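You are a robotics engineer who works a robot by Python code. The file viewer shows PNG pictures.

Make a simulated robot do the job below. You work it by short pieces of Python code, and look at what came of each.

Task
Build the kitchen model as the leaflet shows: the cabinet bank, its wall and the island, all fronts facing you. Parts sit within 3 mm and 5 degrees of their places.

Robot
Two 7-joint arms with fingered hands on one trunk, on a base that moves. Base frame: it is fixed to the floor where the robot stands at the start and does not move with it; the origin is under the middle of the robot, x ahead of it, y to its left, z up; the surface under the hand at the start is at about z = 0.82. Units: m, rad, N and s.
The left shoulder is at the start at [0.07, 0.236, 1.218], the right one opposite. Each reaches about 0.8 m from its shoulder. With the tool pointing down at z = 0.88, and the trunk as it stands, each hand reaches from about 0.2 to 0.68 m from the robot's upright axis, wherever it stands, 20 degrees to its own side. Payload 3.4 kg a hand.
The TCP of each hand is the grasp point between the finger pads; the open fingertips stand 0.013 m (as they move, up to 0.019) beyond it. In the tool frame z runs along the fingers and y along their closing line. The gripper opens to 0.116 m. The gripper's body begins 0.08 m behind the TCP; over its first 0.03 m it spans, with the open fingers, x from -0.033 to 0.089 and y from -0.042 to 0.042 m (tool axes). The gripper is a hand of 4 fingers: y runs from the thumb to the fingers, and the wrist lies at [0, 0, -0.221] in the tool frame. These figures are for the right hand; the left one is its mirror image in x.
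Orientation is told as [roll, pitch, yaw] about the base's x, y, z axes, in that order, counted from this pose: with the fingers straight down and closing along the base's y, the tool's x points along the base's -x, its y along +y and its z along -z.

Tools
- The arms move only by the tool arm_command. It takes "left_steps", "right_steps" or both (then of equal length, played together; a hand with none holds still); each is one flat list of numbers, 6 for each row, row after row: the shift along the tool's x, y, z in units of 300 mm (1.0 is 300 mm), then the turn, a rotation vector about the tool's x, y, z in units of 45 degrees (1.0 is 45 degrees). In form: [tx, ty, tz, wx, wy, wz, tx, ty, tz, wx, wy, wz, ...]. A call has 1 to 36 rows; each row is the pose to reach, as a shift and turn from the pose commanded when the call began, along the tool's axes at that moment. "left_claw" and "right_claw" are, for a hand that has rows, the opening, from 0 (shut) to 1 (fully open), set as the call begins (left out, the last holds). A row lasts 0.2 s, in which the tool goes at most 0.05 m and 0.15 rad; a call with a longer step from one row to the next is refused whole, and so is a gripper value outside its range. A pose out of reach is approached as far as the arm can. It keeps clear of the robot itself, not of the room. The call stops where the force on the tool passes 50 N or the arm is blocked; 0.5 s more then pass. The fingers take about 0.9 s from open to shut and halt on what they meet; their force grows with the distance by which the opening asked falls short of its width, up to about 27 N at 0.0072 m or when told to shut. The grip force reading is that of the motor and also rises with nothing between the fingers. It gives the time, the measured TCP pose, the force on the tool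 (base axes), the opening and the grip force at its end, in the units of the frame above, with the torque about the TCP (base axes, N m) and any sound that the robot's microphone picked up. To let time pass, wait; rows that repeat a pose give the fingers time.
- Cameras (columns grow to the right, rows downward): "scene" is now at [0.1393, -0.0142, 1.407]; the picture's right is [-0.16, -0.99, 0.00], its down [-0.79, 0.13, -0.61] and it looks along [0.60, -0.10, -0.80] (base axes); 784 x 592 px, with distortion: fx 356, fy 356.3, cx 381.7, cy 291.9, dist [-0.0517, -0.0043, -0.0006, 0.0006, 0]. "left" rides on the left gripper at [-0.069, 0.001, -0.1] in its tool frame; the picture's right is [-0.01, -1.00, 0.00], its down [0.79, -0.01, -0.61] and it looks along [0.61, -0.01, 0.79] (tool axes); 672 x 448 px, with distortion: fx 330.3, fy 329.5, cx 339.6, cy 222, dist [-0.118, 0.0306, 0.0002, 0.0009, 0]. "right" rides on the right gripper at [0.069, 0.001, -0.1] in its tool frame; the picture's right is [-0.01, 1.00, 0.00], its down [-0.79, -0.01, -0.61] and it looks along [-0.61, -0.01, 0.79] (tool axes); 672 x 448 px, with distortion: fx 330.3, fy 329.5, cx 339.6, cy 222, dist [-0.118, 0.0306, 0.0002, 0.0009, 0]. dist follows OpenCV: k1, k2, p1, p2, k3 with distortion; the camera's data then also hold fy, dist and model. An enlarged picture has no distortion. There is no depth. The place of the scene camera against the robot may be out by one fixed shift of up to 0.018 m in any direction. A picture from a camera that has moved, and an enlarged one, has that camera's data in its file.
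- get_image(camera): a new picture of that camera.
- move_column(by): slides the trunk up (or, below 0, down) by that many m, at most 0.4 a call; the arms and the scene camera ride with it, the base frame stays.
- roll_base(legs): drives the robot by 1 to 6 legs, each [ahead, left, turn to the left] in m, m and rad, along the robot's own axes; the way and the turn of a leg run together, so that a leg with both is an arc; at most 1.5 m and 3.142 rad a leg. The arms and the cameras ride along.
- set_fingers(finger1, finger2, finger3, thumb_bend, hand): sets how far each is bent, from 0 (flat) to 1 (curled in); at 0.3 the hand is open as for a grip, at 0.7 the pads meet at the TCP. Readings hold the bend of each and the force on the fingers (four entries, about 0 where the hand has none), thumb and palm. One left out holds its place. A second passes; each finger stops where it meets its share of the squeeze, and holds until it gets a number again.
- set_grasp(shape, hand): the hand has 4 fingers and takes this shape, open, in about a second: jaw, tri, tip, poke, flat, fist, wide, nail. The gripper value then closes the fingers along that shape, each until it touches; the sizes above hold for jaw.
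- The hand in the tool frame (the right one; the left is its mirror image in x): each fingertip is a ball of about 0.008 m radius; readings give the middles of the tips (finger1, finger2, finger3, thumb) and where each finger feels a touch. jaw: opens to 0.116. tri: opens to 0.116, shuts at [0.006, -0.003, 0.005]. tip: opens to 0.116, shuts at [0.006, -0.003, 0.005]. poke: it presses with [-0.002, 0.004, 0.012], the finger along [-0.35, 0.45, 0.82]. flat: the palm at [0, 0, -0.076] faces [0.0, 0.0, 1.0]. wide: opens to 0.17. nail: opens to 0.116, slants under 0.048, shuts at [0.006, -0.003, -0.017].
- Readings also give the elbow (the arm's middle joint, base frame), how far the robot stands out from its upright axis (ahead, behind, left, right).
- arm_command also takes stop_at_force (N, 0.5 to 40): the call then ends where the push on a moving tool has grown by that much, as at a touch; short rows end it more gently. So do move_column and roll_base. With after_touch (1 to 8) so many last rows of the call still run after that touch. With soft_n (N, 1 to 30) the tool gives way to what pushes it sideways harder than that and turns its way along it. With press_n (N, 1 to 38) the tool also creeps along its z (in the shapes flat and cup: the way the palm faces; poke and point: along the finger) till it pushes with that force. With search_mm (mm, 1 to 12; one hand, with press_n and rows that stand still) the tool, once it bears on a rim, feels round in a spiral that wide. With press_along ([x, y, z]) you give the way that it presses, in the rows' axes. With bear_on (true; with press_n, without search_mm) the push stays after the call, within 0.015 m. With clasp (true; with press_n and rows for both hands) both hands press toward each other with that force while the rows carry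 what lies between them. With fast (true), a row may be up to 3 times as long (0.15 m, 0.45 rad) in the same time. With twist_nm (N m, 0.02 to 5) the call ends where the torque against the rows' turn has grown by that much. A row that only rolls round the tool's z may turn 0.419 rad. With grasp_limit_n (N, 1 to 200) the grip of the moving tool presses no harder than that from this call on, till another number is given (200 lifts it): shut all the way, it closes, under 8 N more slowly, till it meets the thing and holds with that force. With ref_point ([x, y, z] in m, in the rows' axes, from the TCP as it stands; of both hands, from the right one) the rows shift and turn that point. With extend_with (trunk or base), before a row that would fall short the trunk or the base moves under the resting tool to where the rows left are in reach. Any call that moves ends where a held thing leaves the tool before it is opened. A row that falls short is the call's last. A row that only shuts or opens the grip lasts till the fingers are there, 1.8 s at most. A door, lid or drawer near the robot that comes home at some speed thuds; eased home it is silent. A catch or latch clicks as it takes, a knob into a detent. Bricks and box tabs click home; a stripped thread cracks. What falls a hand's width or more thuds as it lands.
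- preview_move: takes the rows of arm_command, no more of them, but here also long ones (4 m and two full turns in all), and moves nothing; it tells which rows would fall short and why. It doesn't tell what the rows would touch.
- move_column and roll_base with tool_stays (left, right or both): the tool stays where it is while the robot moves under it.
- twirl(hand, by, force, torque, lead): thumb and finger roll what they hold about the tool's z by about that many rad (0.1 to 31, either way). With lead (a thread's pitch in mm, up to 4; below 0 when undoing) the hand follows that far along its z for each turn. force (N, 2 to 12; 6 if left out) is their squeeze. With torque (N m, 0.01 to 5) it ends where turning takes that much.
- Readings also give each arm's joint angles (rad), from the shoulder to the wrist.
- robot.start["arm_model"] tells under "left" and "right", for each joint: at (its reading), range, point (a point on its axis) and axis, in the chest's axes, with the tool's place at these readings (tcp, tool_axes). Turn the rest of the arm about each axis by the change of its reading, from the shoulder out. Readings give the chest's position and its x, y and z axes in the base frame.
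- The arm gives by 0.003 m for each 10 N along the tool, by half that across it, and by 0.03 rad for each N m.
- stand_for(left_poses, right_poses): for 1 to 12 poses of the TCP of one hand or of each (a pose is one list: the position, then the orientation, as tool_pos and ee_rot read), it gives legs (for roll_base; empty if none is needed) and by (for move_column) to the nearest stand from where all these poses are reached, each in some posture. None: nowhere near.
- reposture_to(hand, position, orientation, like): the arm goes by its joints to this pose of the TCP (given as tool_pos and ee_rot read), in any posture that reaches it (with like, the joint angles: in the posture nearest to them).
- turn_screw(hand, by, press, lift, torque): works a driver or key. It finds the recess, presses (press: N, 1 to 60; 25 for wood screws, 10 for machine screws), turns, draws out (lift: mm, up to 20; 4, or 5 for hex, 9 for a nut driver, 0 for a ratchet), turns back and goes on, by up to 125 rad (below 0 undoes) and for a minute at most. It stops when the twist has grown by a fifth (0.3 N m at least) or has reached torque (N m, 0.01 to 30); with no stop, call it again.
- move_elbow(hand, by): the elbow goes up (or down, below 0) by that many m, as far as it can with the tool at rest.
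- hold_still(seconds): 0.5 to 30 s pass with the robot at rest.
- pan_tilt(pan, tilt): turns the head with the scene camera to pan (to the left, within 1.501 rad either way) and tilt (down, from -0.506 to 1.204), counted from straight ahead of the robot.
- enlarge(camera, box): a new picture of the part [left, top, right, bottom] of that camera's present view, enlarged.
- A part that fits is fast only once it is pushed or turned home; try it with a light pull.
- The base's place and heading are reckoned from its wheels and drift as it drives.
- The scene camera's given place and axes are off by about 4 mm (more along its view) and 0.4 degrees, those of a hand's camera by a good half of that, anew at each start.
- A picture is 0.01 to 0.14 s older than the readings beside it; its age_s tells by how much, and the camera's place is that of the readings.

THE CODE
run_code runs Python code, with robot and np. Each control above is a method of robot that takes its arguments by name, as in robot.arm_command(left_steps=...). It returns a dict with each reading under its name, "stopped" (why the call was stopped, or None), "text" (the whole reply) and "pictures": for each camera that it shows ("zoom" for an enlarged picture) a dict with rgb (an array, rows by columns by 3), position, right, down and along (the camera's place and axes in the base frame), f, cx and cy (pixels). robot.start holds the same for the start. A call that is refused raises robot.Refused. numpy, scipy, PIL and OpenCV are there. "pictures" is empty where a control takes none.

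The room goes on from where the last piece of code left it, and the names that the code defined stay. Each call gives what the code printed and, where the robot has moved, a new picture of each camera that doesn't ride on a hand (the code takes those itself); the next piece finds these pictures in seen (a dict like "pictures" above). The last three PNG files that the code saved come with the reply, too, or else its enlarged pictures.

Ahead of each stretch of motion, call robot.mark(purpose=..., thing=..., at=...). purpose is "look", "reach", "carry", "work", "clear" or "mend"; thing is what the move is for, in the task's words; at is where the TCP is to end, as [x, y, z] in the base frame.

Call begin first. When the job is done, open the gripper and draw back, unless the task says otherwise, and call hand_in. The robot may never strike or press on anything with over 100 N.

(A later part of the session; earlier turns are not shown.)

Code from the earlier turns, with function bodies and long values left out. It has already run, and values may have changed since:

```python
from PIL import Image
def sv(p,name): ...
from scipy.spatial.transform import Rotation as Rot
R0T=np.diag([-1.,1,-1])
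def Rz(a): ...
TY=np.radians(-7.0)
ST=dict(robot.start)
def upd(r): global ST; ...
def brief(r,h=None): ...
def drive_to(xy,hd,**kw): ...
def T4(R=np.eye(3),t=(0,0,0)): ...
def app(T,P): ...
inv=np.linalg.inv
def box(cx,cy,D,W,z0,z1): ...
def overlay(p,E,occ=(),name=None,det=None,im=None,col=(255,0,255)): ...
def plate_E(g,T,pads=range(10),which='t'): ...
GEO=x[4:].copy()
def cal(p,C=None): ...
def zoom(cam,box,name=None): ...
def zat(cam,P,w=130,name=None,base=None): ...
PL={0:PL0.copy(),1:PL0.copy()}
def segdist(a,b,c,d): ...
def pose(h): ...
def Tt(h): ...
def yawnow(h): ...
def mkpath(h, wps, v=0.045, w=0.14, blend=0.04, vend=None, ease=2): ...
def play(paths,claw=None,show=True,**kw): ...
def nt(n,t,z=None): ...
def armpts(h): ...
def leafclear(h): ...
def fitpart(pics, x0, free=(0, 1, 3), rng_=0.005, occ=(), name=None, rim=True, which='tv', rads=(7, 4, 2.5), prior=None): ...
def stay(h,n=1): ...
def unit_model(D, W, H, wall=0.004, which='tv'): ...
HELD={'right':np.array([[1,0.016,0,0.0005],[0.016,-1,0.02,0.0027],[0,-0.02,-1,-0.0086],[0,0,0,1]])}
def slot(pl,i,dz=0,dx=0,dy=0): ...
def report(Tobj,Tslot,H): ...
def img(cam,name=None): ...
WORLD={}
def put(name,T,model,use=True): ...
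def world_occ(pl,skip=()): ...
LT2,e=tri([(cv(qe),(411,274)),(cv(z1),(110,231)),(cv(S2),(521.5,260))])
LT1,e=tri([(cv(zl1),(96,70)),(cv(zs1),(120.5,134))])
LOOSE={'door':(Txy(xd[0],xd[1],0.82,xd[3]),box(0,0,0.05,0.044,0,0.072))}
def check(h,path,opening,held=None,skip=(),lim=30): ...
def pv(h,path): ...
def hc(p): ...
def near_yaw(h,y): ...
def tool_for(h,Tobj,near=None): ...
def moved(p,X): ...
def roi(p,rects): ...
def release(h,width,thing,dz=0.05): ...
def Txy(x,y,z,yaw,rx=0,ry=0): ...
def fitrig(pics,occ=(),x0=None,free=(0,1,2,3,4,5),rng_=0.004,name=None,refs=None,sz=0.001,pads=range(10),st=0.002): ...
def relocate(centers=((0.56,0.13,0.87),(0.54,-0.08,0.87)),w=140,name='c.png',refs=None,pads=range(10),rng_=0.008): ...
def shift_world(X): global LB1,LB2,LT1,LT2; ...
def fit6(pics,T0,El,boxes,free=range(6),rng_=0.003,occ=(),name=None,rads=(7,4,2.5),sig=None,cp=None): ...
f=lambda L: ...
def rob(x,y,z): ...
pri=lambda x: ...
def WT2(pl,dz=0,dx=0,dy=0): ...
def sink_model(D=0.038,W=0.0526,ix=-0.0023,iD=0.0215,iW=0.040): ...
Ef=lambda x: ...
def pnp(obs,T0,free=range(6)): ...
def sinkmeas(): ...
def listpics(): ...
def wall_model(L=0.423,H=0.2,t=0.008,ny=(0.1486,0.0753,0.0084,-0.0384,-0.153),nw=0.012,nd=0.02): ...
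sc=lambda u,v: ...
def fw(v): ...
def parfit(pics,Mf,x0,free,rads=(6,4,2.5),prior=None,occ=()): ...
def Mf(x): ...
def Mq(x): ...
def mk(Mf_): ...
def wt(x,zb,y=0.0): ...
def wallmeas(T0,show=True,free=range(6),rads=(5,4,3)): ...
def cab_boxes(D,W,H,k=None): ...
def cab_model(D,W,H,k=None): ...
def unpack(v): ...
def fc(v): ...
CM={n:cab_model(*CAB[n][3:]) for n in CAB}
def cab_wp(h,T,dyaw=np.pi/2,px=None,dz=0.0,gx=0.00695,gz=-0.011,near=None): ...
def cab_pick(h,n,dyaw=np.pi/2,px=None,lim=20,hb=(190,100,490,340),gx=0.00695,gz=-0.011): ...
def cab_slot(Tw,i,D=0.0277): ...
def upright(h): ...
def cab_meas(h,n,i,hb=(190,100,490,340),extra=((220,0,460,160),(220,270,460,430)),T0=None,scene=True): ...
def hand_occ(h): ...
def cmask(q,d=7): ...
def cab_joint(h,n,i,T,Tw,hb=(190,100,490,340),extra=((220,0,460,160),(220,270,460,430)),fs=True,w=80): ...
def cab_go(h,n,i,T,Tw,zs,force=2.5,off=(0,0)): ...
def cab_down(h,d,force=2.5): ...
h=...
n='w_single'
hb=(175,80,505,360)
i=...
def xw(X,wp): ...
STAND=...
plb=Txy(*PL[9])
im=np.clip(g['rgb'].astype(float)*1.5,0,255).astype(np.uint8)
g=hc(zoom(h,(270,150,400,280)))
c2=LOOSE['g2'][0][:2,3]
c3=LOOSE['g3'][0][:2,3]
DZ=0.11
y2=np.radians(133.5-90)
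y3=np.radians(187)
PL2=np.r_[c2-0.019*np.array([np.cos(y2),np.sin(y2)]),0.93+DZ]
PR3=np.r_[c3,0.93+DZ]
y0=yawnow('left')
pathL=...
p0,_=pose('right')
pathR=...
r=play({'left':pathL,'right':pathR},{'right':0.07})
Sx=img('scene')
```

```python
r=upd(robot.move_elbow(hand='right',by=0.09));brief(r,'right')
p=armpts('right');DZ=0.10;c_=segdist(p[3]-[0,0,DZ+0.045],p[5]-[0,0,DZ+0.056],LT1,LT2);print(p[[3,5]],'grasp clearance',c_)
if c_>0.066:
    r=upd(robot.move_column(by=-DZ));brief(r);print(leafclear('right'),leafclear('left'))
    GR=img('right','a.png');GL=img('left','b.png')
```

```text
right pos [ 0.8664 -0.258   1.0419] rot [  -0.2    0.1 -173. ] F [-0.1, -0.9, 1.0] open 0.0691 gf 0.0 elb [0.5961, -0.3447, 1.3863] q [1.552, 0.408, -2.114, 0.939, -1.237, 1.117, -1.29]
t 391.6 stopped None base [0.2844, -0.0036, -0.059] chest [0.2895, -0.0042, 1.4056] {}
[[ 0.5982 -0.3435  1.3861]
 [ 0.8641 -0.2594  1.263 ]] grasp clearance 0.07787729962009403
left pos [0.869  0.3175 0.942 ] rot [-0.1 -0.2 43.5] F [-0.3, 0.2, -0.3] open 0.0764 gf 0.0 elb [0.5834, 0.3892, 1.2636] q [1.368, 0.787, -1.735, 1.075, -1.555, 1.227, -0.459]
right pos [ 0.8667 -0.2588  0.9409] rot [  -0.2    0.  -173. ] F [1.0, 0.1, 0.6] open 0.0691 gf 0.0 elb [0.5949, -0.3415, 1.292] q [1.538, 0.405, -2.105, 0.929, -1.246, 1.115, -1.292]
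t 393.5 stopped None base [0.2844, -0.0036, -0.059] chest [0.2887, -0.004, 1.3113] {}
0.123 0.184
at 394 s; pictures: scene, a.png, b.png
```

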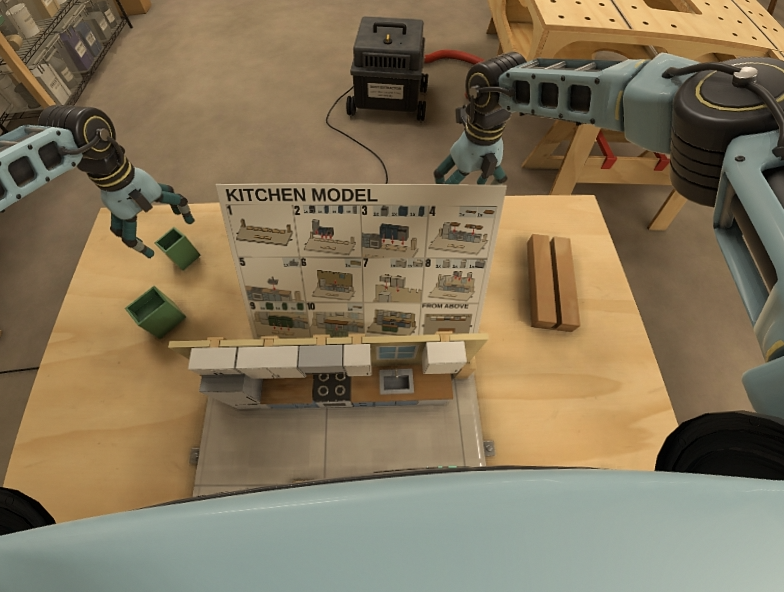

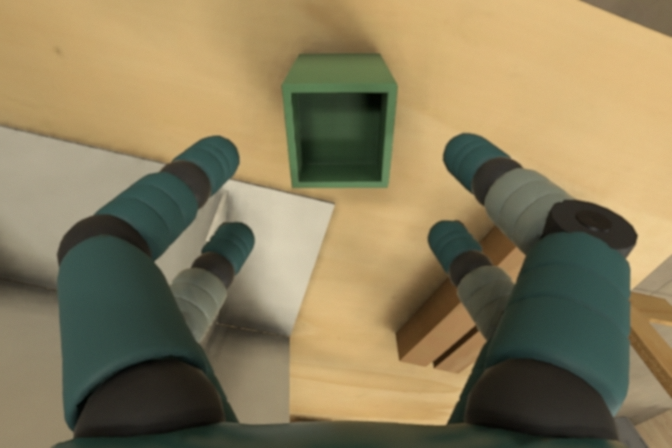

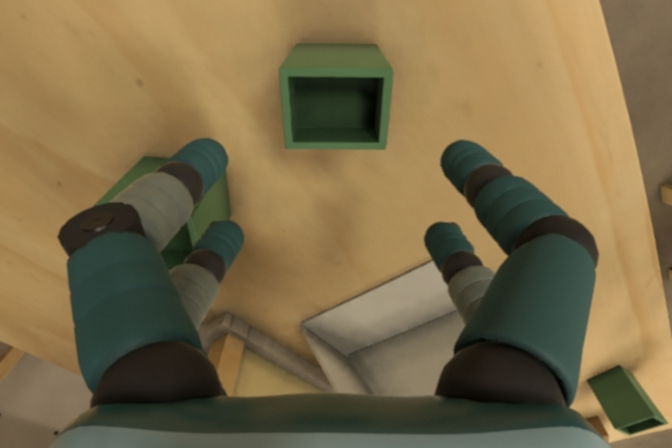

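```python
g3p=hc(zoom('right',(240,40,440,200)));g2p=hc(zoom('left',(240,25,440,165)))
x3=fitpart([g3p],[c3[0],c3[1],0.8915,np.radians(96.7),0.05,0.053,0.072,0.004],name='a.png');print(x3)
x2=fitpart([g2p],[c2[0],c2[1],0.8915,np.radians(133.5),0.05,0.039,0.072,0.004],name='b.png');print(x2)
q=zoom('left',(570,350,672,448));Image.fromarray(np.clip(q['rgb'].astype(float)*2.2,0,255).astype(np.uint8)).save('c.png')
```

```text
  n [314] med|r| 0.30 px
xy 0.8712 -0.2572 top 0.8915 yaw 96.90 D 0.0500 W 0.0530 H 0.0720 wall 0.0040
[ 0.8712 -0.2572  0.8915  1.6912  0.05    0.053   0.072   0.004 ]
  n [346] med|r| 0.64 px
xy 0.8841 0.3320 top 0.8915 yaw 133.54 D 0.0500 W 0.0390 H 0.0720 wall 0.0040
[0.8841 0.332  0.8915 2.3307 0.05   0.039  0.072  0.004 ]
at 394 s; pictures: a.png, b.png, c.png
```

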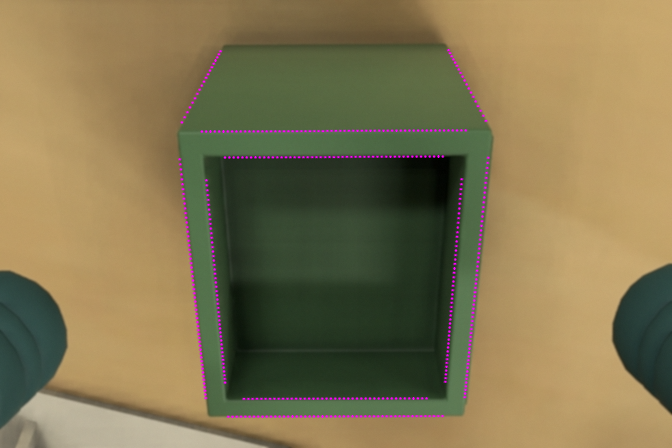

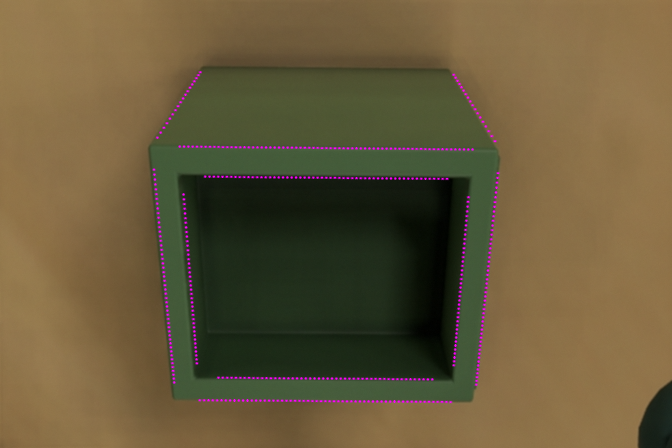

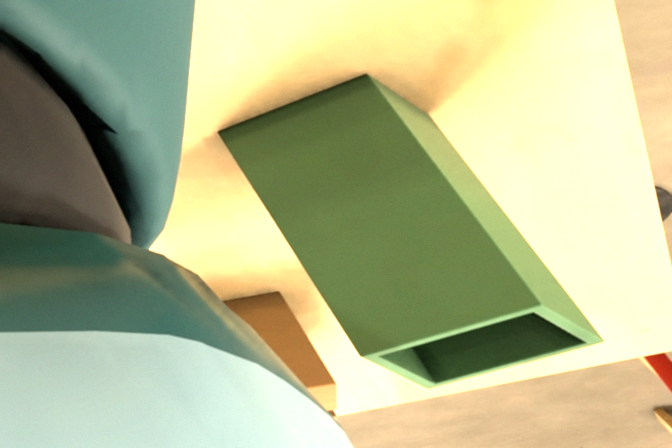

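```python
x2=fitpart([g2p],x2,free=(0,1,3,4,5),rng_=0);x3=fitpart([g3p],x3,free=(0,1,3,4,5),rng_=0)
M2=unit_model(0.05,x2[5],0.072);M3=unit_model(0.05,x3[5],0.072)
yR=near_yaw('right',x3[3]+np.pi/2);PR=np.array([x3[0],x3[1],0.8855])
yL=near_yaw('left',x2[3]-np.pi/2);PLf=np.array([x2[0],x2[1],0.8865])-Rz(yL)@R0T@np.array([-0.019,0,0])
pR=mkpath('right',[(PR+[0,0,0.021],yR)],v=0.015,ease=0);pL=mkpath('left',[(PLf+[0,0,0.021],yL)],v=0.015,ease=0)
if pv('right',pR+[(PR,pR[-1][1])]) and pv('left',pL+[(PLf,pL[-1][1])]):
    r=play({'left':pL,'right':pR},{'left':0.07},grasp_limit_n=22);print(leafclear('right'))
    if leafclear('right')>0.082:
        r=play({'left':mkpath('left',[(PLf,yL)],v=0.008,ease=0),'right':mkpath('right',[(PR,yR)],v=0.008,ease=0)},stop_at_force=4);print(leafclear('right'))
        T3=fit6([hc(zoom('right',(190,60,490,300)))],Txy(*x3[:4]),*M3,free=(0,1,2,5),name='a.png');print(app(inv(Tt('right')),T3[:3,3]))
        T2=fit6([hc(zoom('left',(190,30,490,270)))],Txy(*x2[:4]),*M2,free=(0,1,2,5),name='b.png');print(app(inv(Tt('left')),T2[:3,3]))
```

```text
n [370] med|r| 0.34 px
xy 0.8839 0.3322 top 0.8915 yaw 133.54 D 0.0507 W 0.0391 H 0.0720 wall 0.0040
  n [374] med|r| 0.30 px
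xy 0.8712 -0.2575 top 0.8915 yaw 96.89 D 0.0505 W 0.0531 H 0.0720 wall 0.0040
  4 rows: every row is in reach
  4 rows: every row is in reach
left pos [0.8716 0.3208 0.9062] rot [ 0.1  0.  43.4] F [0.1, 0.5, 0.4] open 0.0703 gf 0.1 elb [0.5866, 0.373, 1.249] q [1.297, 0.721, -1.731, 0.951, -1.543, 1.171, -0.517]
right pos [ 0.8715 -0.2576  0.9045] rot [   0.3   -0.1 -173. ] F [-0.3, -0.7, -0.4] open 0.0691 gf 0.0 elb [0.5992, -0.3237, 1.2598] q [1.435, 0.326, -2.094, 0.773, -1.243, 1.086, -1.347]
t 394.6 stopped None base [0.2844, -0.0036, -0.059] chest [0.2882, -0.0036, 1.3124] {"left joints allow a turn about the tool's z of": [2.443, -3.491], "right joints allow a turn about the tool's z of": [4.363, -1.571]}
0.095
left pos [0.868  0.317  0.8865] rot [ 0.1 -0.1 43.4] F [-0.6, 0.0, 0.6] open 0.0703 gf 0.1 elb [0.59, 0.3662, 1.236] q [1.257, 0.689, -1.733, 0.906, -1.543, 1.133, -0.529]
right pos [ 0.8707 -0.2573  0.8876] rot [   0.     0.2 -173. ] F [-0.3, -0.8, 0.6] open 0.0691 gf 0.0 elb [0.6017, -0.3118, 1.2473] q [1.375, 0.29, -2.08, 0.682, -1.232, 1.068, -1.395]
t 396.0 stopped None base [0.2844, -0.0036, -0.059] chest [0.288, -0.0038, 1.3124] {"left joints allow a turn about the tool's z of": [2.443, -3.491], "right joints allow a turn about the tool's z of": [4.363, -1.571]}
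0.079
  n [336] med|r| 0.37 px
  fit6 d(mm) [0.19 0.61 1.77] rot(deg) [ 0.    0.   -0.05]
[-0.0001  0.     -0.0057]
  n [313] med|r| 0.62 px
  fit6 d(mm) [0.79 0.43 1.09] rot(deg) [ 0.    0.   -0.07]
[-0.0216  0.0009 -0.006 ]
at 396 s; pictures: scene, a.png, b.png
```

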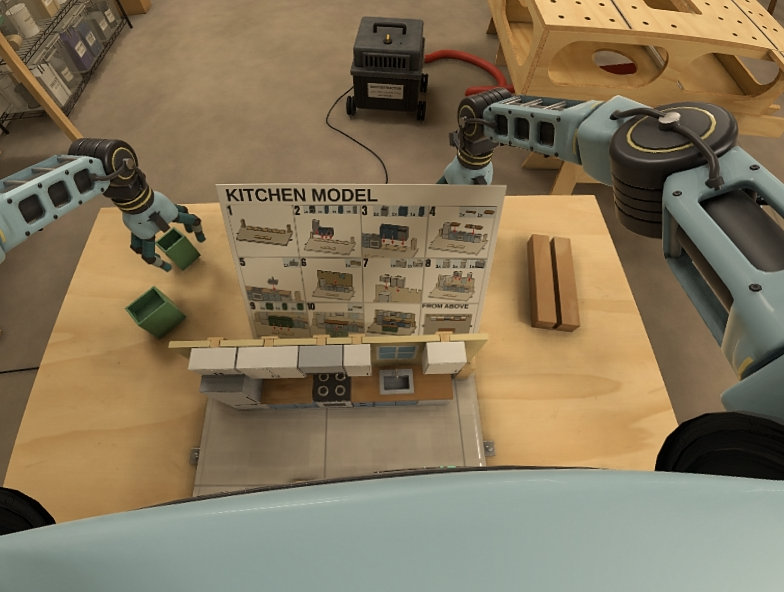

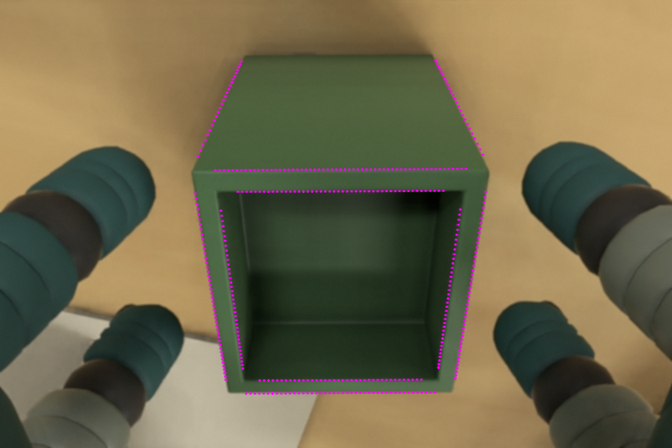

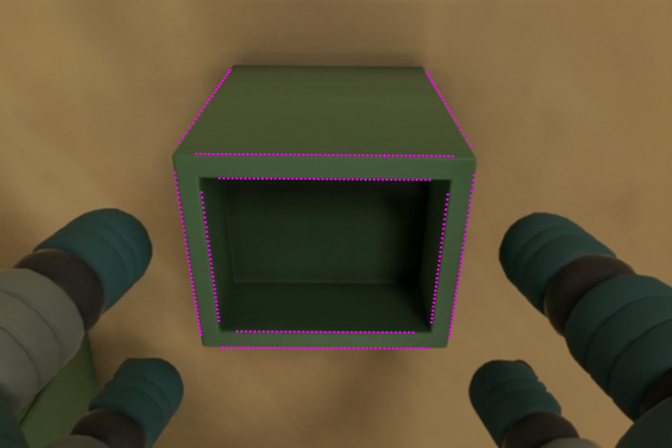

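```python
p,R=pose('left');d=R@np.array([-0.0022,0.0006,0])
r=play({'left':[(p+d,R)]*2,'right':stay('right',2)},{'right':0.0},grasp_limit_n=8);print(r['right_finger forces'],r['right_fingertips'])
T3=fit6([hc(zoom('right',(190,60,490,300)))],T3,*M3,name='a.png',sig=(0.003,0.003,0.002,0.02,0.02,0.03));HELD['right']=inv(Tt('right'))@T3;print(HELD['right'])
T2=fit6([hc(zoom('left',(190,30,490,270)))],T2,*M2,free=(0,1,2,5));print(app(inv(Tt('left')),T2[:3,3]))
```

```text
left pos [0.87   0.3202 0.8854] rot [ 0.1  0.  43.4] F [0.4, -0.4, 0.6] open 0.0703 gf 0.1 elb [0.5918, 0.3655, 1.2349] q [1.253, 0.684, -1.73, 0.887, -1.538, 1.134, -0.543]
right pos [ 0.8709 -0.2572  0.8876] rot [   0.     0.2 -173. ] F [0.4, -0.1, -0.6] open 0.0467 gf 0.0 elb [0.6011, -0.3118, 1.2427] q [1.375, 0.29, -2.08, 0.681, -1.232, 1.068, -1.395]
t 397.0 stopped None base [0.2844, -0.0036, -0.059] chest [0.288, -0.0037, 1.3124] {'right_touch': [[0.0188, 0.0256, 0.0052], [-0.0183, 0.0261, 0.0048], None, [0.0181, -0.0237, 0.005]], "left joints allow a turn about the tool's z of": [2.443, -3.491], "right joints allow a turn about the tool's z of": [4.363, -1.571]}
[1.3, 0.7, 0.2, 0.1, 2.1, 0.0] [[0.0191, 0.0329, 0.0047], [-0.0187, 0.0327, 0.0045], [-0.0191, -0.0323, 0.0057], [0.0181, -0.0306, 0.0051]]
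  n [296] med|r| 0.36 px
  fit6 d(mm) [-0.53  0.01  0.04] rot(deg) [ 0.05  0.07 -0.67]
[[ 0.014  -0.9999  0.0039 -0.0003]
 [-0.9999 -0.014  -0.0013  0.0006]
 [ 0.0013 -0.0039 -1.     -0.0057]
 [ 0.      0.      0.      1.    ]]
  n [311] med|r| 0.57 px
  fit6 d(mm) [ 0.14 -1.05 -0.88] rot(deg) [ 0.    0.   -0.01]
[-0.019   0.0001 -0.0063]
at 397 s; pictures: scene, a.png
```

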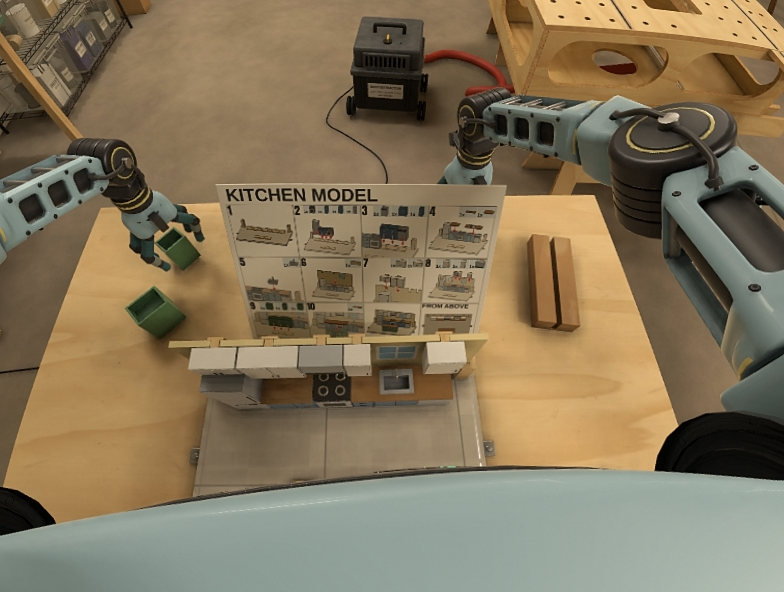

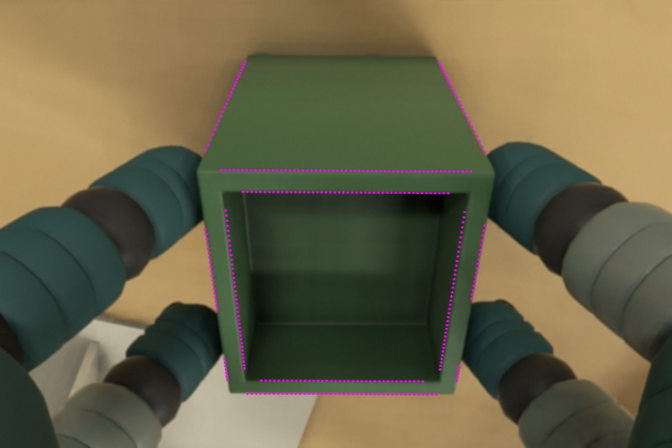

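```python
r=play({'left':stay('left',1)},grasp_limit_n=20,show=False)
r=upd(robot.set_fingers(hand='left',finger1=0.7,thumb_bend=0.7));brief(r);print(r['left_finger forces'],r['left_fingertips'],r['right_finger forces'])
T3=fit6([hc(zoom('right',(190,60,490,300)))],T3,*M3,name='a.png',sig=(0.003,0.003,0.002,0.02,0.02,0.03));HELD['right']=inv(Tt('right'))@T3;print(HELD['right'])
T2=fit6([hc(zoom('left',(190,30,490,270)))],T2,*M2,name='b.png',sig=(0.003,0.003,0.002,0.02,0.02,0.03));HELD['left']=inv(Tt('left'))@T2;print(HELD['left'])
```

```text
left pos [0.8709 0.3203 0.8872] rot [ 0.  -0.1 43.4] F [0.5, -0.9, 2.9] open 0.0459 gf 8.3 elb [0.5922, 0.3683, 1.2368] q [1.255, 0.684, -1.73, 0.89, -1.539, 1.134, -0.541]
right pos [ 0.8707 -0.2576  0.8873] rot [   0.     0.2 -173. ] F [0.2, -0.1, -0.8] open 0.0459 gf 8.0 elb [0.6011, -0.3118, 1.2427] q [1.375, 0.288, -2.08, 0.679, -1.232, 1.068, -1.395]
t 398.8 stopped None base [0.2844, -0.0036, -0.059] chest [0.2891, -0.0048, 1.3123] {'left_mean force': [0.33, -0.36, 1.24], 'left_touch': [[-0.0179, 0.0343, 0.0074], None, None, [-0.0192, -0.0157, 0.008]], 'right_mean force': [0.26, 0.1, 0.13], 'right_touch': [[0.0187, 0.0268, 0.0038], [-0.0193, 0.0262, 0.0043], [-0.0195, -0.0237, 0.0036], [0.0183, -0.0236, 0.0037]]}
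[8.4, 0.0, 0.0, 0.0, 9.2, 0.0] [[-0.0176, 0.0399, 0.0078], [0.0188, 0.0428, 0.0048], [0.0188, -0.0424, 0.0053], [-0.0192, -0.0211, 0.0084]] [6.9, 7.0, 6.7, 0.0, 7.3, 0.0]
  n [294] med|r| 0.37 px
  fit6 d(mm) [-0.28  0.2   0.3 ] rot(deg) [0.15 0.13 0.09]
[[ 0.0124 -0.9999  0.0065 -0.0003]
 [-0.9999 -0.0125 -0.0035  0.0005]
 [ 0.0036 -0.0065 -1.     -0.0063]
 [ 0.      0.      0.      1.    ]]
  n [171] med|r| 0.32 px
  fit6 d(mm) [ 1.44 -0.06 -0.29] rot(deg) [ 0.79  0.25 -0.04]
[[ 0.0008  0.9999 -0.0148 -0.0183]
 [ 1.     -0.0007  0.0044  0.0021]
 [ 0.0044 -0.0148 -0.9999 -0.0042]
 [ 0.      0.      0.      1.    ]]
at 399 s; pictures: scene, a.png, b.png
```

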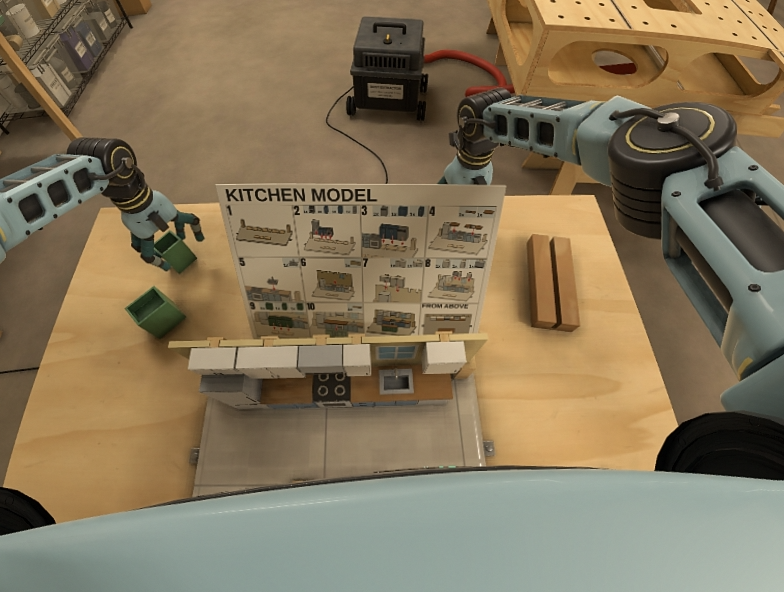

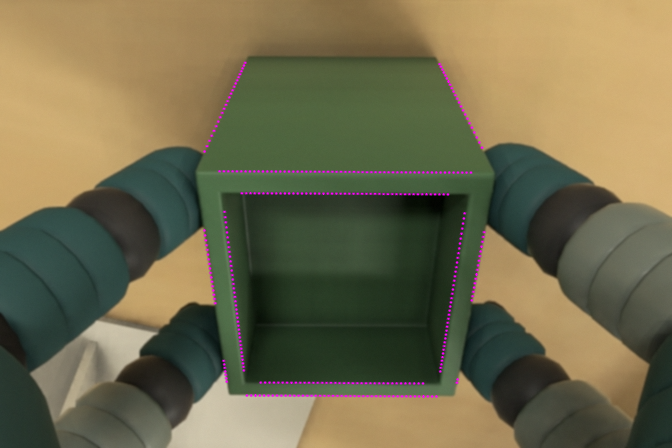

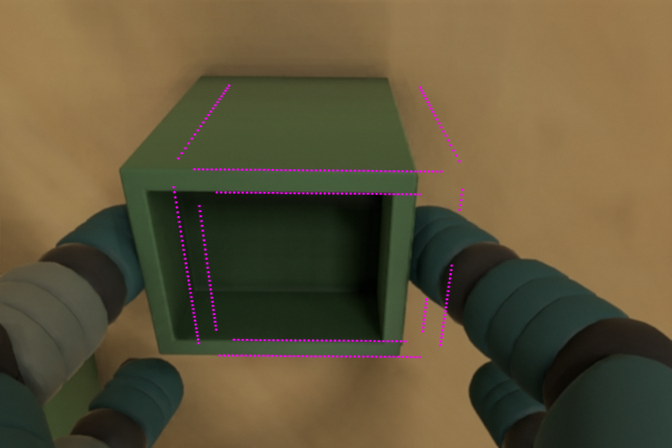

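```python
H0=T4(np.array([[0,1,0],[1,0,0],[0,0,-1.]]),(-0.0185,0.0093,-0.005))
T2=fit6([hc(zoom('left',(170,30,470,270)))],Tt('left')@H0,*M2,name='b.png',sig=(0.003,0.003,0.002,0.05,0.05,0.03));HELD['left']=inv(Tt('left'))@T2;print(HELD['left'],ST['left_bend'])
LOOSE.pop('g2');LOOSE.pop('g3')
xy10=nt(0.115,0.10);hd10=TY
bx,by,bh=ST['robot x, y, heading'];X910=Txy(bx,by,0,bh)@inv(Txy(xy10[0],xy10[1],0,hd10));print(inv(X910))
```

```text
n [281] med|r| 0.48 px
  fit6 d(mm) [ 0.85 -0.27  0.08] rot(deg) [ 0.19  0.05 -0.03]
[[-0.0005  1.     -0.0032 -0.0188]
 [ 1.      0.0005  0.0009  0.0102]
 [ 0.0009 -0.0032 -1.     -0.0051]
 [ 0.      0.      0.      1.    ]] [0.48, 0.46, 0.46, 0.65]
[[ 0.998   0.0631  0.     -0.1573]
 [-0.0631  0.998   0.      0.1068]
 [ 0.      0.      1.      0.    ]
 [ 0.      0.      0.      1.    ]]
at 399 s; pictures: b.png
```

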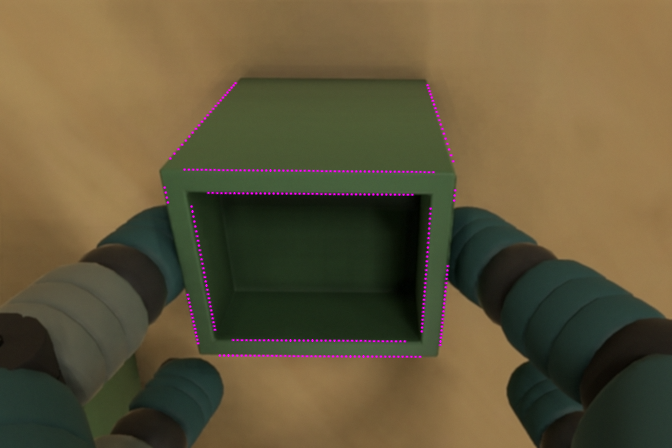

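```python
B3=[box(0,0,0.05,0.053,-0.072,0)];B2=[box(0,0,0.05,0.039,-0.072,0)]
wR=xw(X910,(np.array([0.43,-0.28,0.985]),np.radians(115)));wL=xw(X910,(np.array([0.56,0.42,1.0]),np.radians(-30)));print(wR,wL)
pr,_=pose('right');pl_,_=pose('left');yr=yawnow('right');yl=yawnow('left')
if yr<0: wR=(wR[0],wR[1]-2*np.pi)
pathR=mkpath('right',[(pr+[0,-0.002,0.08],yr),(np.array([0.83,-0.41,0.99]),yr-0.35),(np.array([0.68,-0.42,0.99]),yr-0.9),wR],v=0.035,blend=[0.04,0.08,0.06],ease=3)
pathL=mkpath('left',[(pl_+[0,0,0.115],yl-0.1),wL],v=0.025,w=0.09,blend=[0.05],ease=3)
check('right',pathR,0.05,(HELD['right'],B3),lim=60);check('left',pathL,0.07,(HELD['left'],B2),lim=60);print(pv('right',pathR),pv('left',pathL))
for hh,pth,B in(('right',pathR,B3),('left',pathL,B2)):
    dr=[]
    for s in np.linspace(0,1,6):
        Xs=Txy(bx+(xy10[0]-bx)*s,by+(xy10[1]-by)*s,0,bh+(hd10-bh)*s)@inv(Txy(bx,by,0,bh));T=Xs@T4(pth[-1][1],pth[-1][0]);dr.append((T[:3,3],T[:3,:3]))
    check(hh,pth+dr,0.06,(HELD[hh],B),lim=60)
```

```text
(array([ 0.6105, -0.3489,  0.985 ]), np.float64(2.0703016874330817)) (array([0.6961, 0.3579, 1.    ]), np.float64(-0.46042572795869574))
  clearances {'hand-table': (59.7, 0), 'held-table': (6.8, 0)}
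  clearances {'hand-g1': (42.5, 0), 'hand-table': (58.4, 0), 'held-table': (4.4, 0), 'held-g1': (43.0, 17)}
  15 rows: every row is in reach
  18 rows: every row is in reach
True True
  clearances {'hand-table': (59.7, 0), 'held-table': (6.8, 0)}
  clearances {'hand-g1': (45.8, 0), 'hand-table': (58.4, 0), 'held-table': (4.4, 0), 'held-g1': (43.0, 17)}
at 399 s; pictures: scene
```

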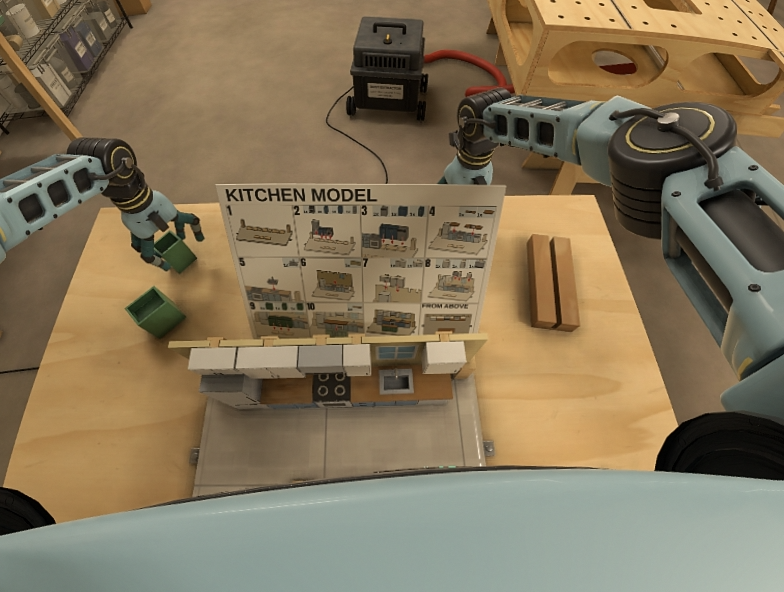

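```python
P7=slot(PL[STAND],7)[:3,3]
robot.mark(purpose="carry",thing="island cabinets",at=[float(P7[0]),float(P7[1]),0.905])
r=play({'left':pathL,'right':pathR});print(r['left_finger forces'],r['right_finger forces'])
if not r['stopped']:
    r=drive_to(xy10,hd10);brief(r);STAND=10;PL[10]=PL[9].copy();plb=Txy(*PL[10])
    X=relocate(centers=(app(plb,np.array([-0.159,0,0])),app(plb,np.array([0,0.1,0.1])),app(plb,np.array([0,-0.1,0.07]))),w=130,name=['a.png','b.png','c.png'],pads=range(7,10),refs=['fridge','wt1','wt2','stove','postR']);shift_world(X);print(PL[STAND])
    plb=Txy(*PL[10])
```

```text
left pos [0.6952 0.3573 0.9991] rot [ -0.3  -0.1 -26.1] F [0.5, 0.1, -0.2] open 0.0459 gf 8.5 elb [0.4284, 0.4946, 1.298] q [1.503, 1.494, -1.778, 2.0, -1.689, 1.319, -1.45]
right pos [ 0.6106 -0.3483  0.9854] rot [ -0.1   0.  118.4] F [0.4, -0.4, -1.1] open 0.0454 gf 7.9 elb [0.3718, -0.5163, 1.3017] q [1.815, 1.496, -2.183, 2.243, -1.794, 1.269, 0.225]
t 403.7 stopped None base [0.2844, -0.0036, -0.059] chest [0.2874, -0.0048, 1.3077] {'left_touch': [[-0.0192, 0.0353, 0.0068], None, None, [-0.0186, -0.0152, 0.0081]], 'right_touch': [[0.0189, 0.0264, 0.0038], [-0.0185, 0.0266, 0.004], [-0.0199, -0.0236, 0.0044], [0.018, -0.0241, 0.0042]], "left joints allow a turn about the tool's z of": [1.396, -4.363], "right joints allow a turn about the tool's z of": [2.793, -3.142]}
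[8.5, 0.0, 0.0, 0.0, 8.6, 0.0] [6.7, 6.9, 6.5, 0.0, 7.1, 0.0]
left pos [0.5602 0.4155 0.996 ] rot [ -0.2   0.2 -29.6] F [0.6, 0.1, -0.4] open 0.0459 gf 8.6 elb [0.3012, 0.5702, 1.2976] q [1.503, 1.491, -1.78, 1.995, -1.689, 1.318, -1.45]
right pos [ 0.4331 -0.2818  0.9834] rot [  0.1  -0.2 114.8] F [0.0, -0.5, -0.8] open 0.0454 gf 7.8 elb [0.1832, -0.4349, 1.3051] q [1.815, 1.492, -2.183, 2.239, -1.792, 1.269, 0.225]
t 405.4 stopped None base [0.1289, 0.0825, -0.115] chest [0.1312, 0.0796, 1.3069] {'left_touch': [[-0.0192, 0.0348, 0.0066], None, None, [-0.0199, -0.015, 0.0082]], 'right_touch': [[0.019, 0.0261, 0.0037], [-0.0199, 0.0257, 0.0031], [-0.0185, -0.0235, 0.0042], [0.0183, -0.024, 0.0038]]}
  n [282, 0, 0, 0, 242, 305] med [0.19, None, None, None, 0.79, 0.91]
  rig d(mm,mrad) [ 2.68 -0.76  0.    1.12  0.    0.  ]
[ 0.547   0.0261  0.8462 -0.1268]
at 405 s; pictures: scene, a.png, b.png, c.png
```

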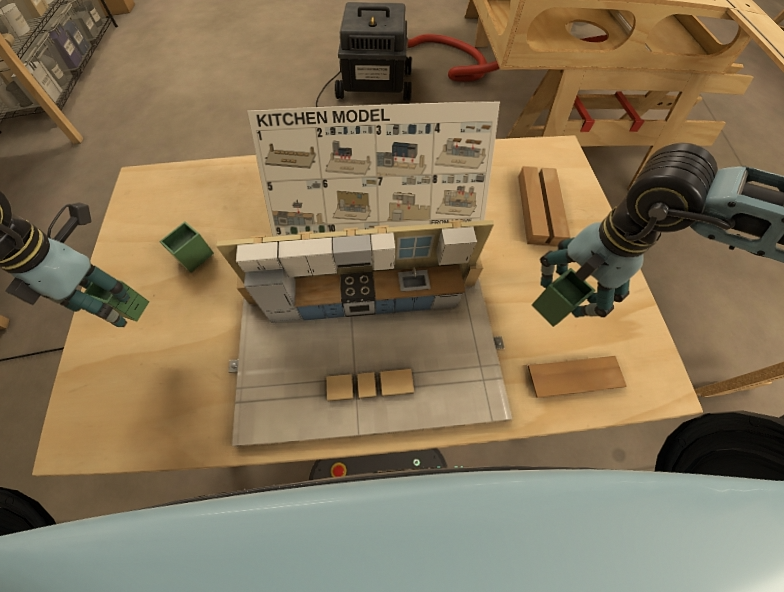

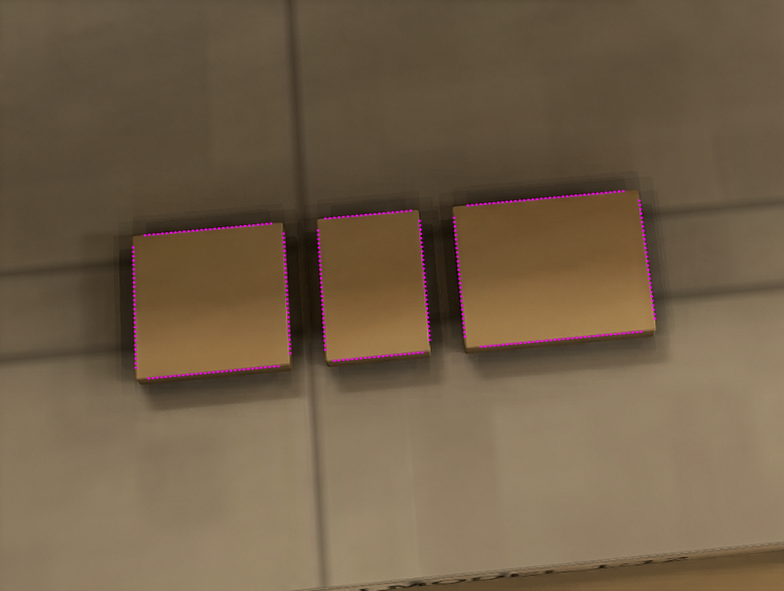

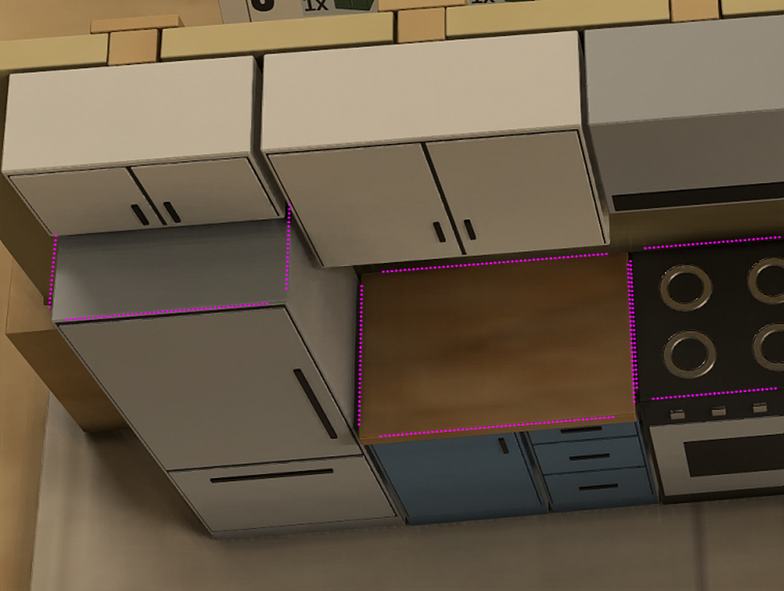

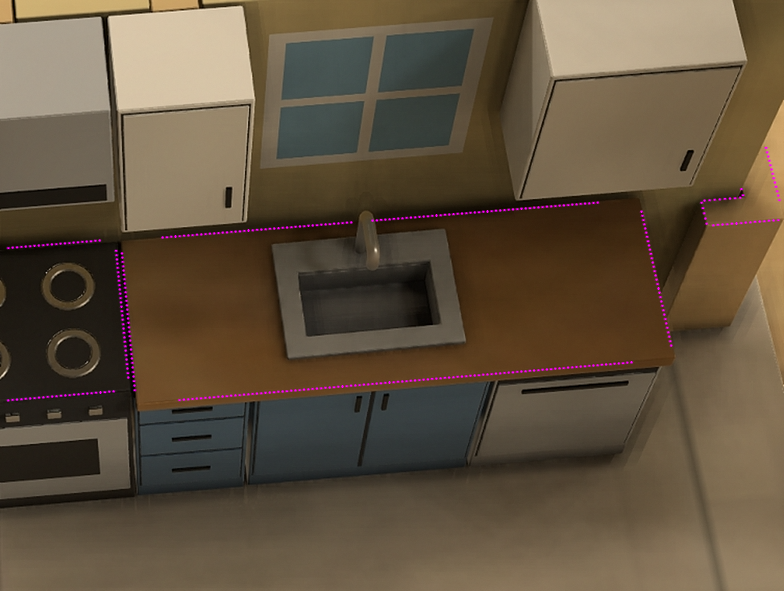

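```python
Sx=img('scene');ZI=zat('scene',np.array([0.32,-0.33,0.83]),130,None,Sx);ZG1=zat('scene',LOOSE['g1'][0][:3,3]+[0,0,0.035],80,None,Sx)
qp=cal(zat('scene',app(plb,np.array([-0.159,0,0])),110,None,Sx));pli=fitrig([qp],free=(0,1,3),refs=[],pads=range(7,10),rng_=0.002);PLW=PL[10].copy();PL[10]=pli[:4].copy();plb=Txy(*PL[10])
h='right';HELD[h]=upright(h)
wp=tool_for(h,slot(PL[STAND],7)@T4(t=(0,0,0.072+0.008)),1.45);print(wp)
p0,_=pose(h);y0=yawnow(h)
wps=[(np.array([0.405,-0.08,0.985]),np.radians(98)),(wp[0]+[0,-0.005,0.05],wp[1],wp[2]),wp]
path=mkpath(h,wps,v=0.04,blend=[0.08,0.035],vend=0.01,ease=3)
cl=check(h,path,0.05,(HELD[h],B3),lim=40)
if pv(h,path):
    robot.mark(purpose="carry",thing="island single-door cabinet",at=[float(v) for v in wp[0]-[0,0,0.016]])
    r=play({h:path});img(h,'a.png');zat('scene',wp[0]-[0,0,0.04],110,'b.png');sv(ZI,'c.png')
```

```text
n [339] med [0.15]
  rig d(mm,mrad) [-0.03 -0.05  0.   -0.3   0.    0.  ]
(array([0.3963, 0.0985, 0.9199]), np.float64(1.4561405635898728), array([ 0.,  0., -0.]))
  clearances {'held-plate': (16.0, 15), 'held-table': (35.2, 15)}
  16 rows: every row is in reach
right pos [0.3947 0.1    0.9212] rot [-0.3  0.1 83.5] F [-0.5, -0.3, -0.9] open 0.0454 gf 8.4 elb [0.4306, -0.1903, 1.2336] q [1.351, 0.086, -1.943, 1.922, -1.93, 1.297, 1.927]
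t 409.5 stopped None base [0.1286, 0.0826, -0.115] chest [0.1284, 0.083, 1.3067] {'left_touch': [[-0.0192, 0.0348, 0.0068], None, None, [-0.0192, -0.0145, 0.008]], 'right_touch': [[0.0188, 0.0255, 0.0043], [-0.0191, 0.0247, 0.0042], [-0.0198, -0.0243, 0.0039], [0.018, -0.0241, 0.004]], "right joints allow a turn about the tool's z of": [1.745, -4.887]}
at 410 s; pictures: scene, a.png, b.png, c.png
```

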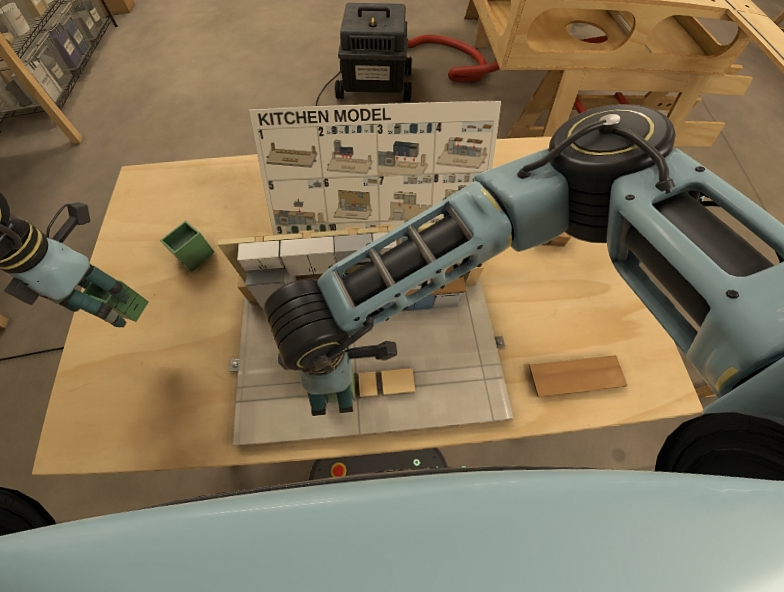

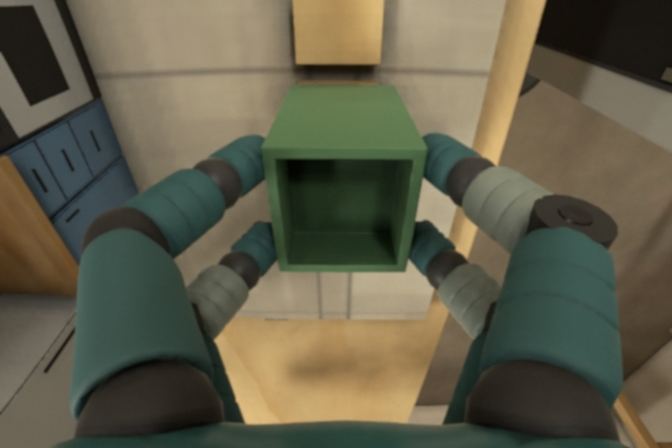

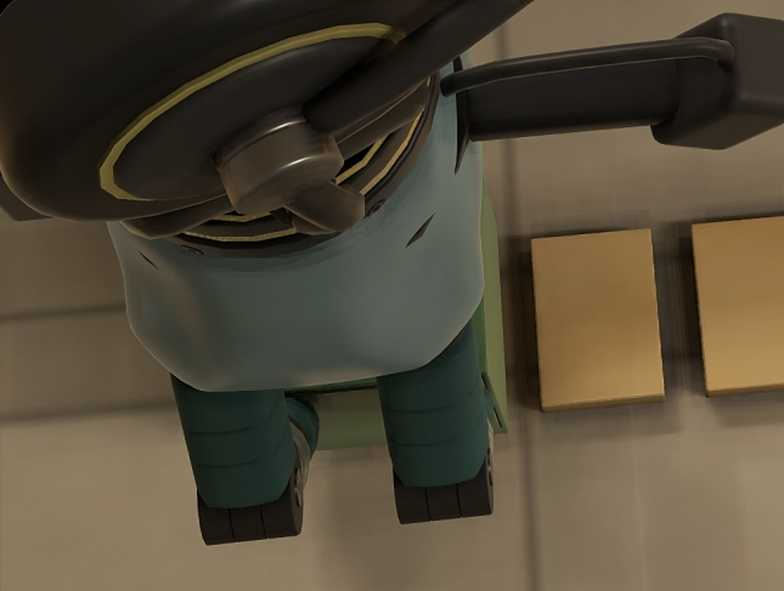

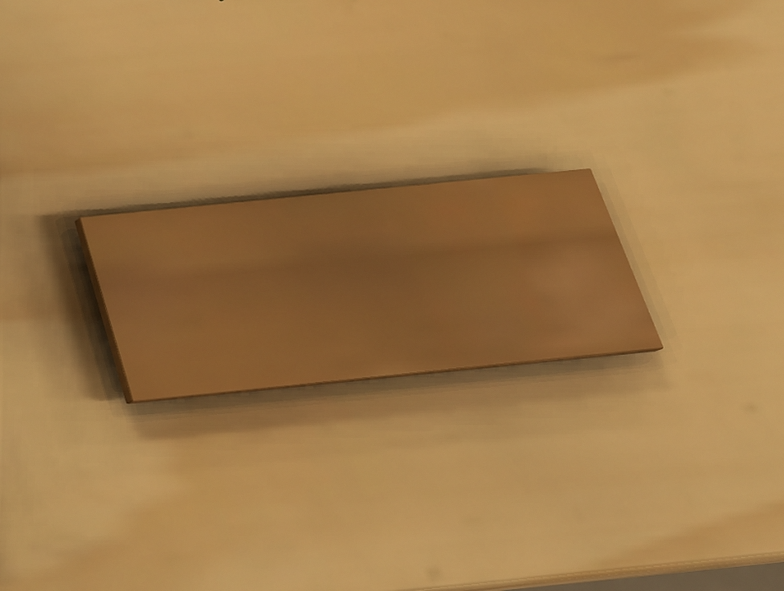

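```python
M3b=unit_model(0.0505,0.0533,0.072,0.004,'tvb')
def isl_meas(h,M,i,hb=(190,60,490,300),boxes=((250,0,430,120),),refs=(),T0=None):
    g=hc(zoom(h,hb));P=[hc(zoom(h,b)) for b in boxes];x0=PL[STAND]
    To=fit6([g],Tt(h)@HELD[h] if T0 is None else T0,*M,rng_=0.0016,occ=world_occ(x0),name='a.png',sig=(0.002,0.002,0.002,0.03,0.03,0.02));HELD[h]=inv(Tt(h))@To
    oc=[(To,b) for b in M[1]]
    pl=fitrig(P,oc,x0=x0,free=(0,1,2,3),refs=list(refs),name='b.png',rng_=0.004,pads=range(7,10),sz=0.0005);report(To,slot(pl,i),0.072)
    qs=cal(zat('scene',To[:3,3]-[0,0,0.05],100));pls=fitrig([qs],oc,free=(0,1,3),refs=list(refs),pads=range(7,10),rng_=0.003)
    Ts=Txy(*pls)@inv(Txy(*pl))@To
    overlay(qs,np.r_[app(Ts,M[0]),plate_E(GEO,Txy(*pls),range(7,10))],[(Ts,b) for b in M[1]]+world_occ(pls),'c.png')
    return To,pl,qs,pls,Ts
To,pl,qs,pls,Ts=isl_meas(h,M3b,7)
```

```text
n [263] med|r| 0.19 px
  fit6 d(mm) [ 0.25  0.19 -0.21] rot(deg) [-1.06  0.26 -0.  ]
  n [136] med [0.13]
  rig d(mm,mrad) [ 0.63 -1.55  1.65  0.24  0.    0.  ]
  bottom vs slot (mm) [-2.33  1.5   7.4 ] top [-2.36  2.96 79.39] rot [-1.17 -0.03  0.03]
  n [143] med [0.12]
  rig d(mm,mrad) [-1.4   0.79  0.    0.7   0.    0.  ]
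at 410 s; pictures: a.png, b.png, c.png
```

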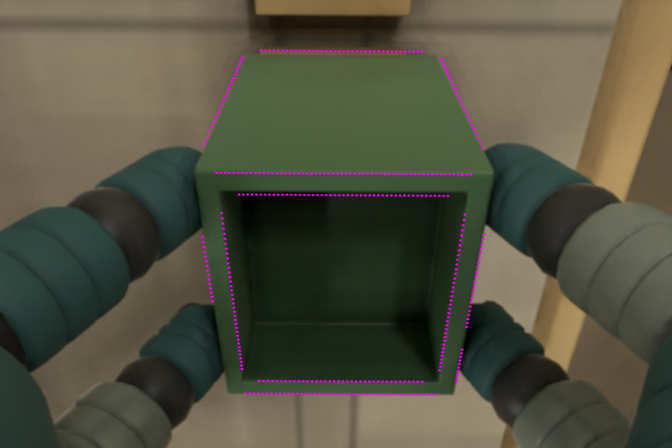

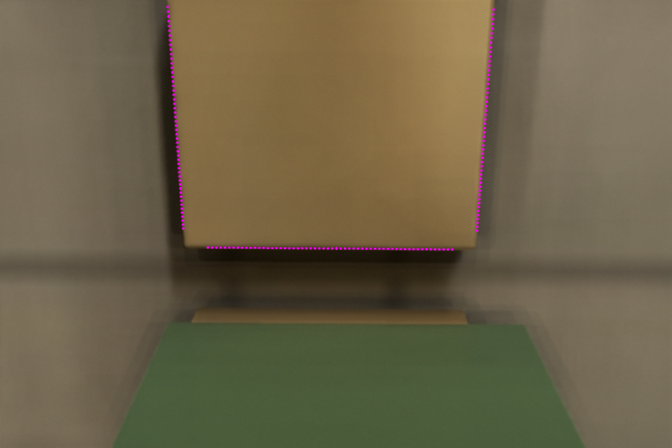

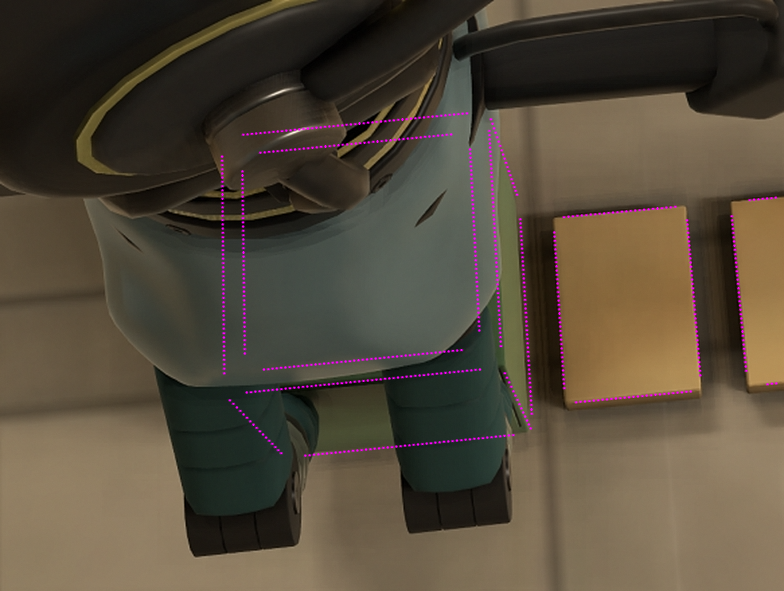

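```python
def isl_joint(h,M,i,T0,pl,qs,pls,hb=(190,60,490,300),hb2=(250,30,430,150),rects=None):
    g=hc(zoom(h,hb));g2=hc(zoom(h,hb2));q2=cmask(moved(qs,Txy(*pl)@inv(Txy(*pls)))) if rects is None else roi(moved(qs,Txy(*pl)@inv(Txy(*pls))),rects)
    T=fit6([g,g2,q2],T0,*M,rng_=0,occ=world_occ(pl),rads=(4,3,2.5));report(T,slot(pl,i),0.072)
    overlay(g2,app(T,M[0]),[(T,b) for b in M[1]],'a.png');overlay(q2,app(T,M[0]),[(T,b) for b in M[1]],'c.png');HELD[h]=inv(Tt(h))@T;return T
T0=To@T4(Rot.from_rotvec([0.017,0,0]).as_matrix())
To=isl_joint(h,M3b,7,T0,pl,qs,pls,rects=[(505,190,540,440),(315,425,400,470)])
```

```text
n [288, 173, 63] med|r| 0.26 px
  fit6 d(mm) [-0.17  0.42 -0.68] rot(deg) [-0.3  -0.42 -0.17]
  bottom vs slot (mm) [-1.98  2.76  6.71] top [-2.54  3.39 78.71] rot [-0.49 -0.44 -0.14]
at 410 s; pictures: a.png, c.png
```

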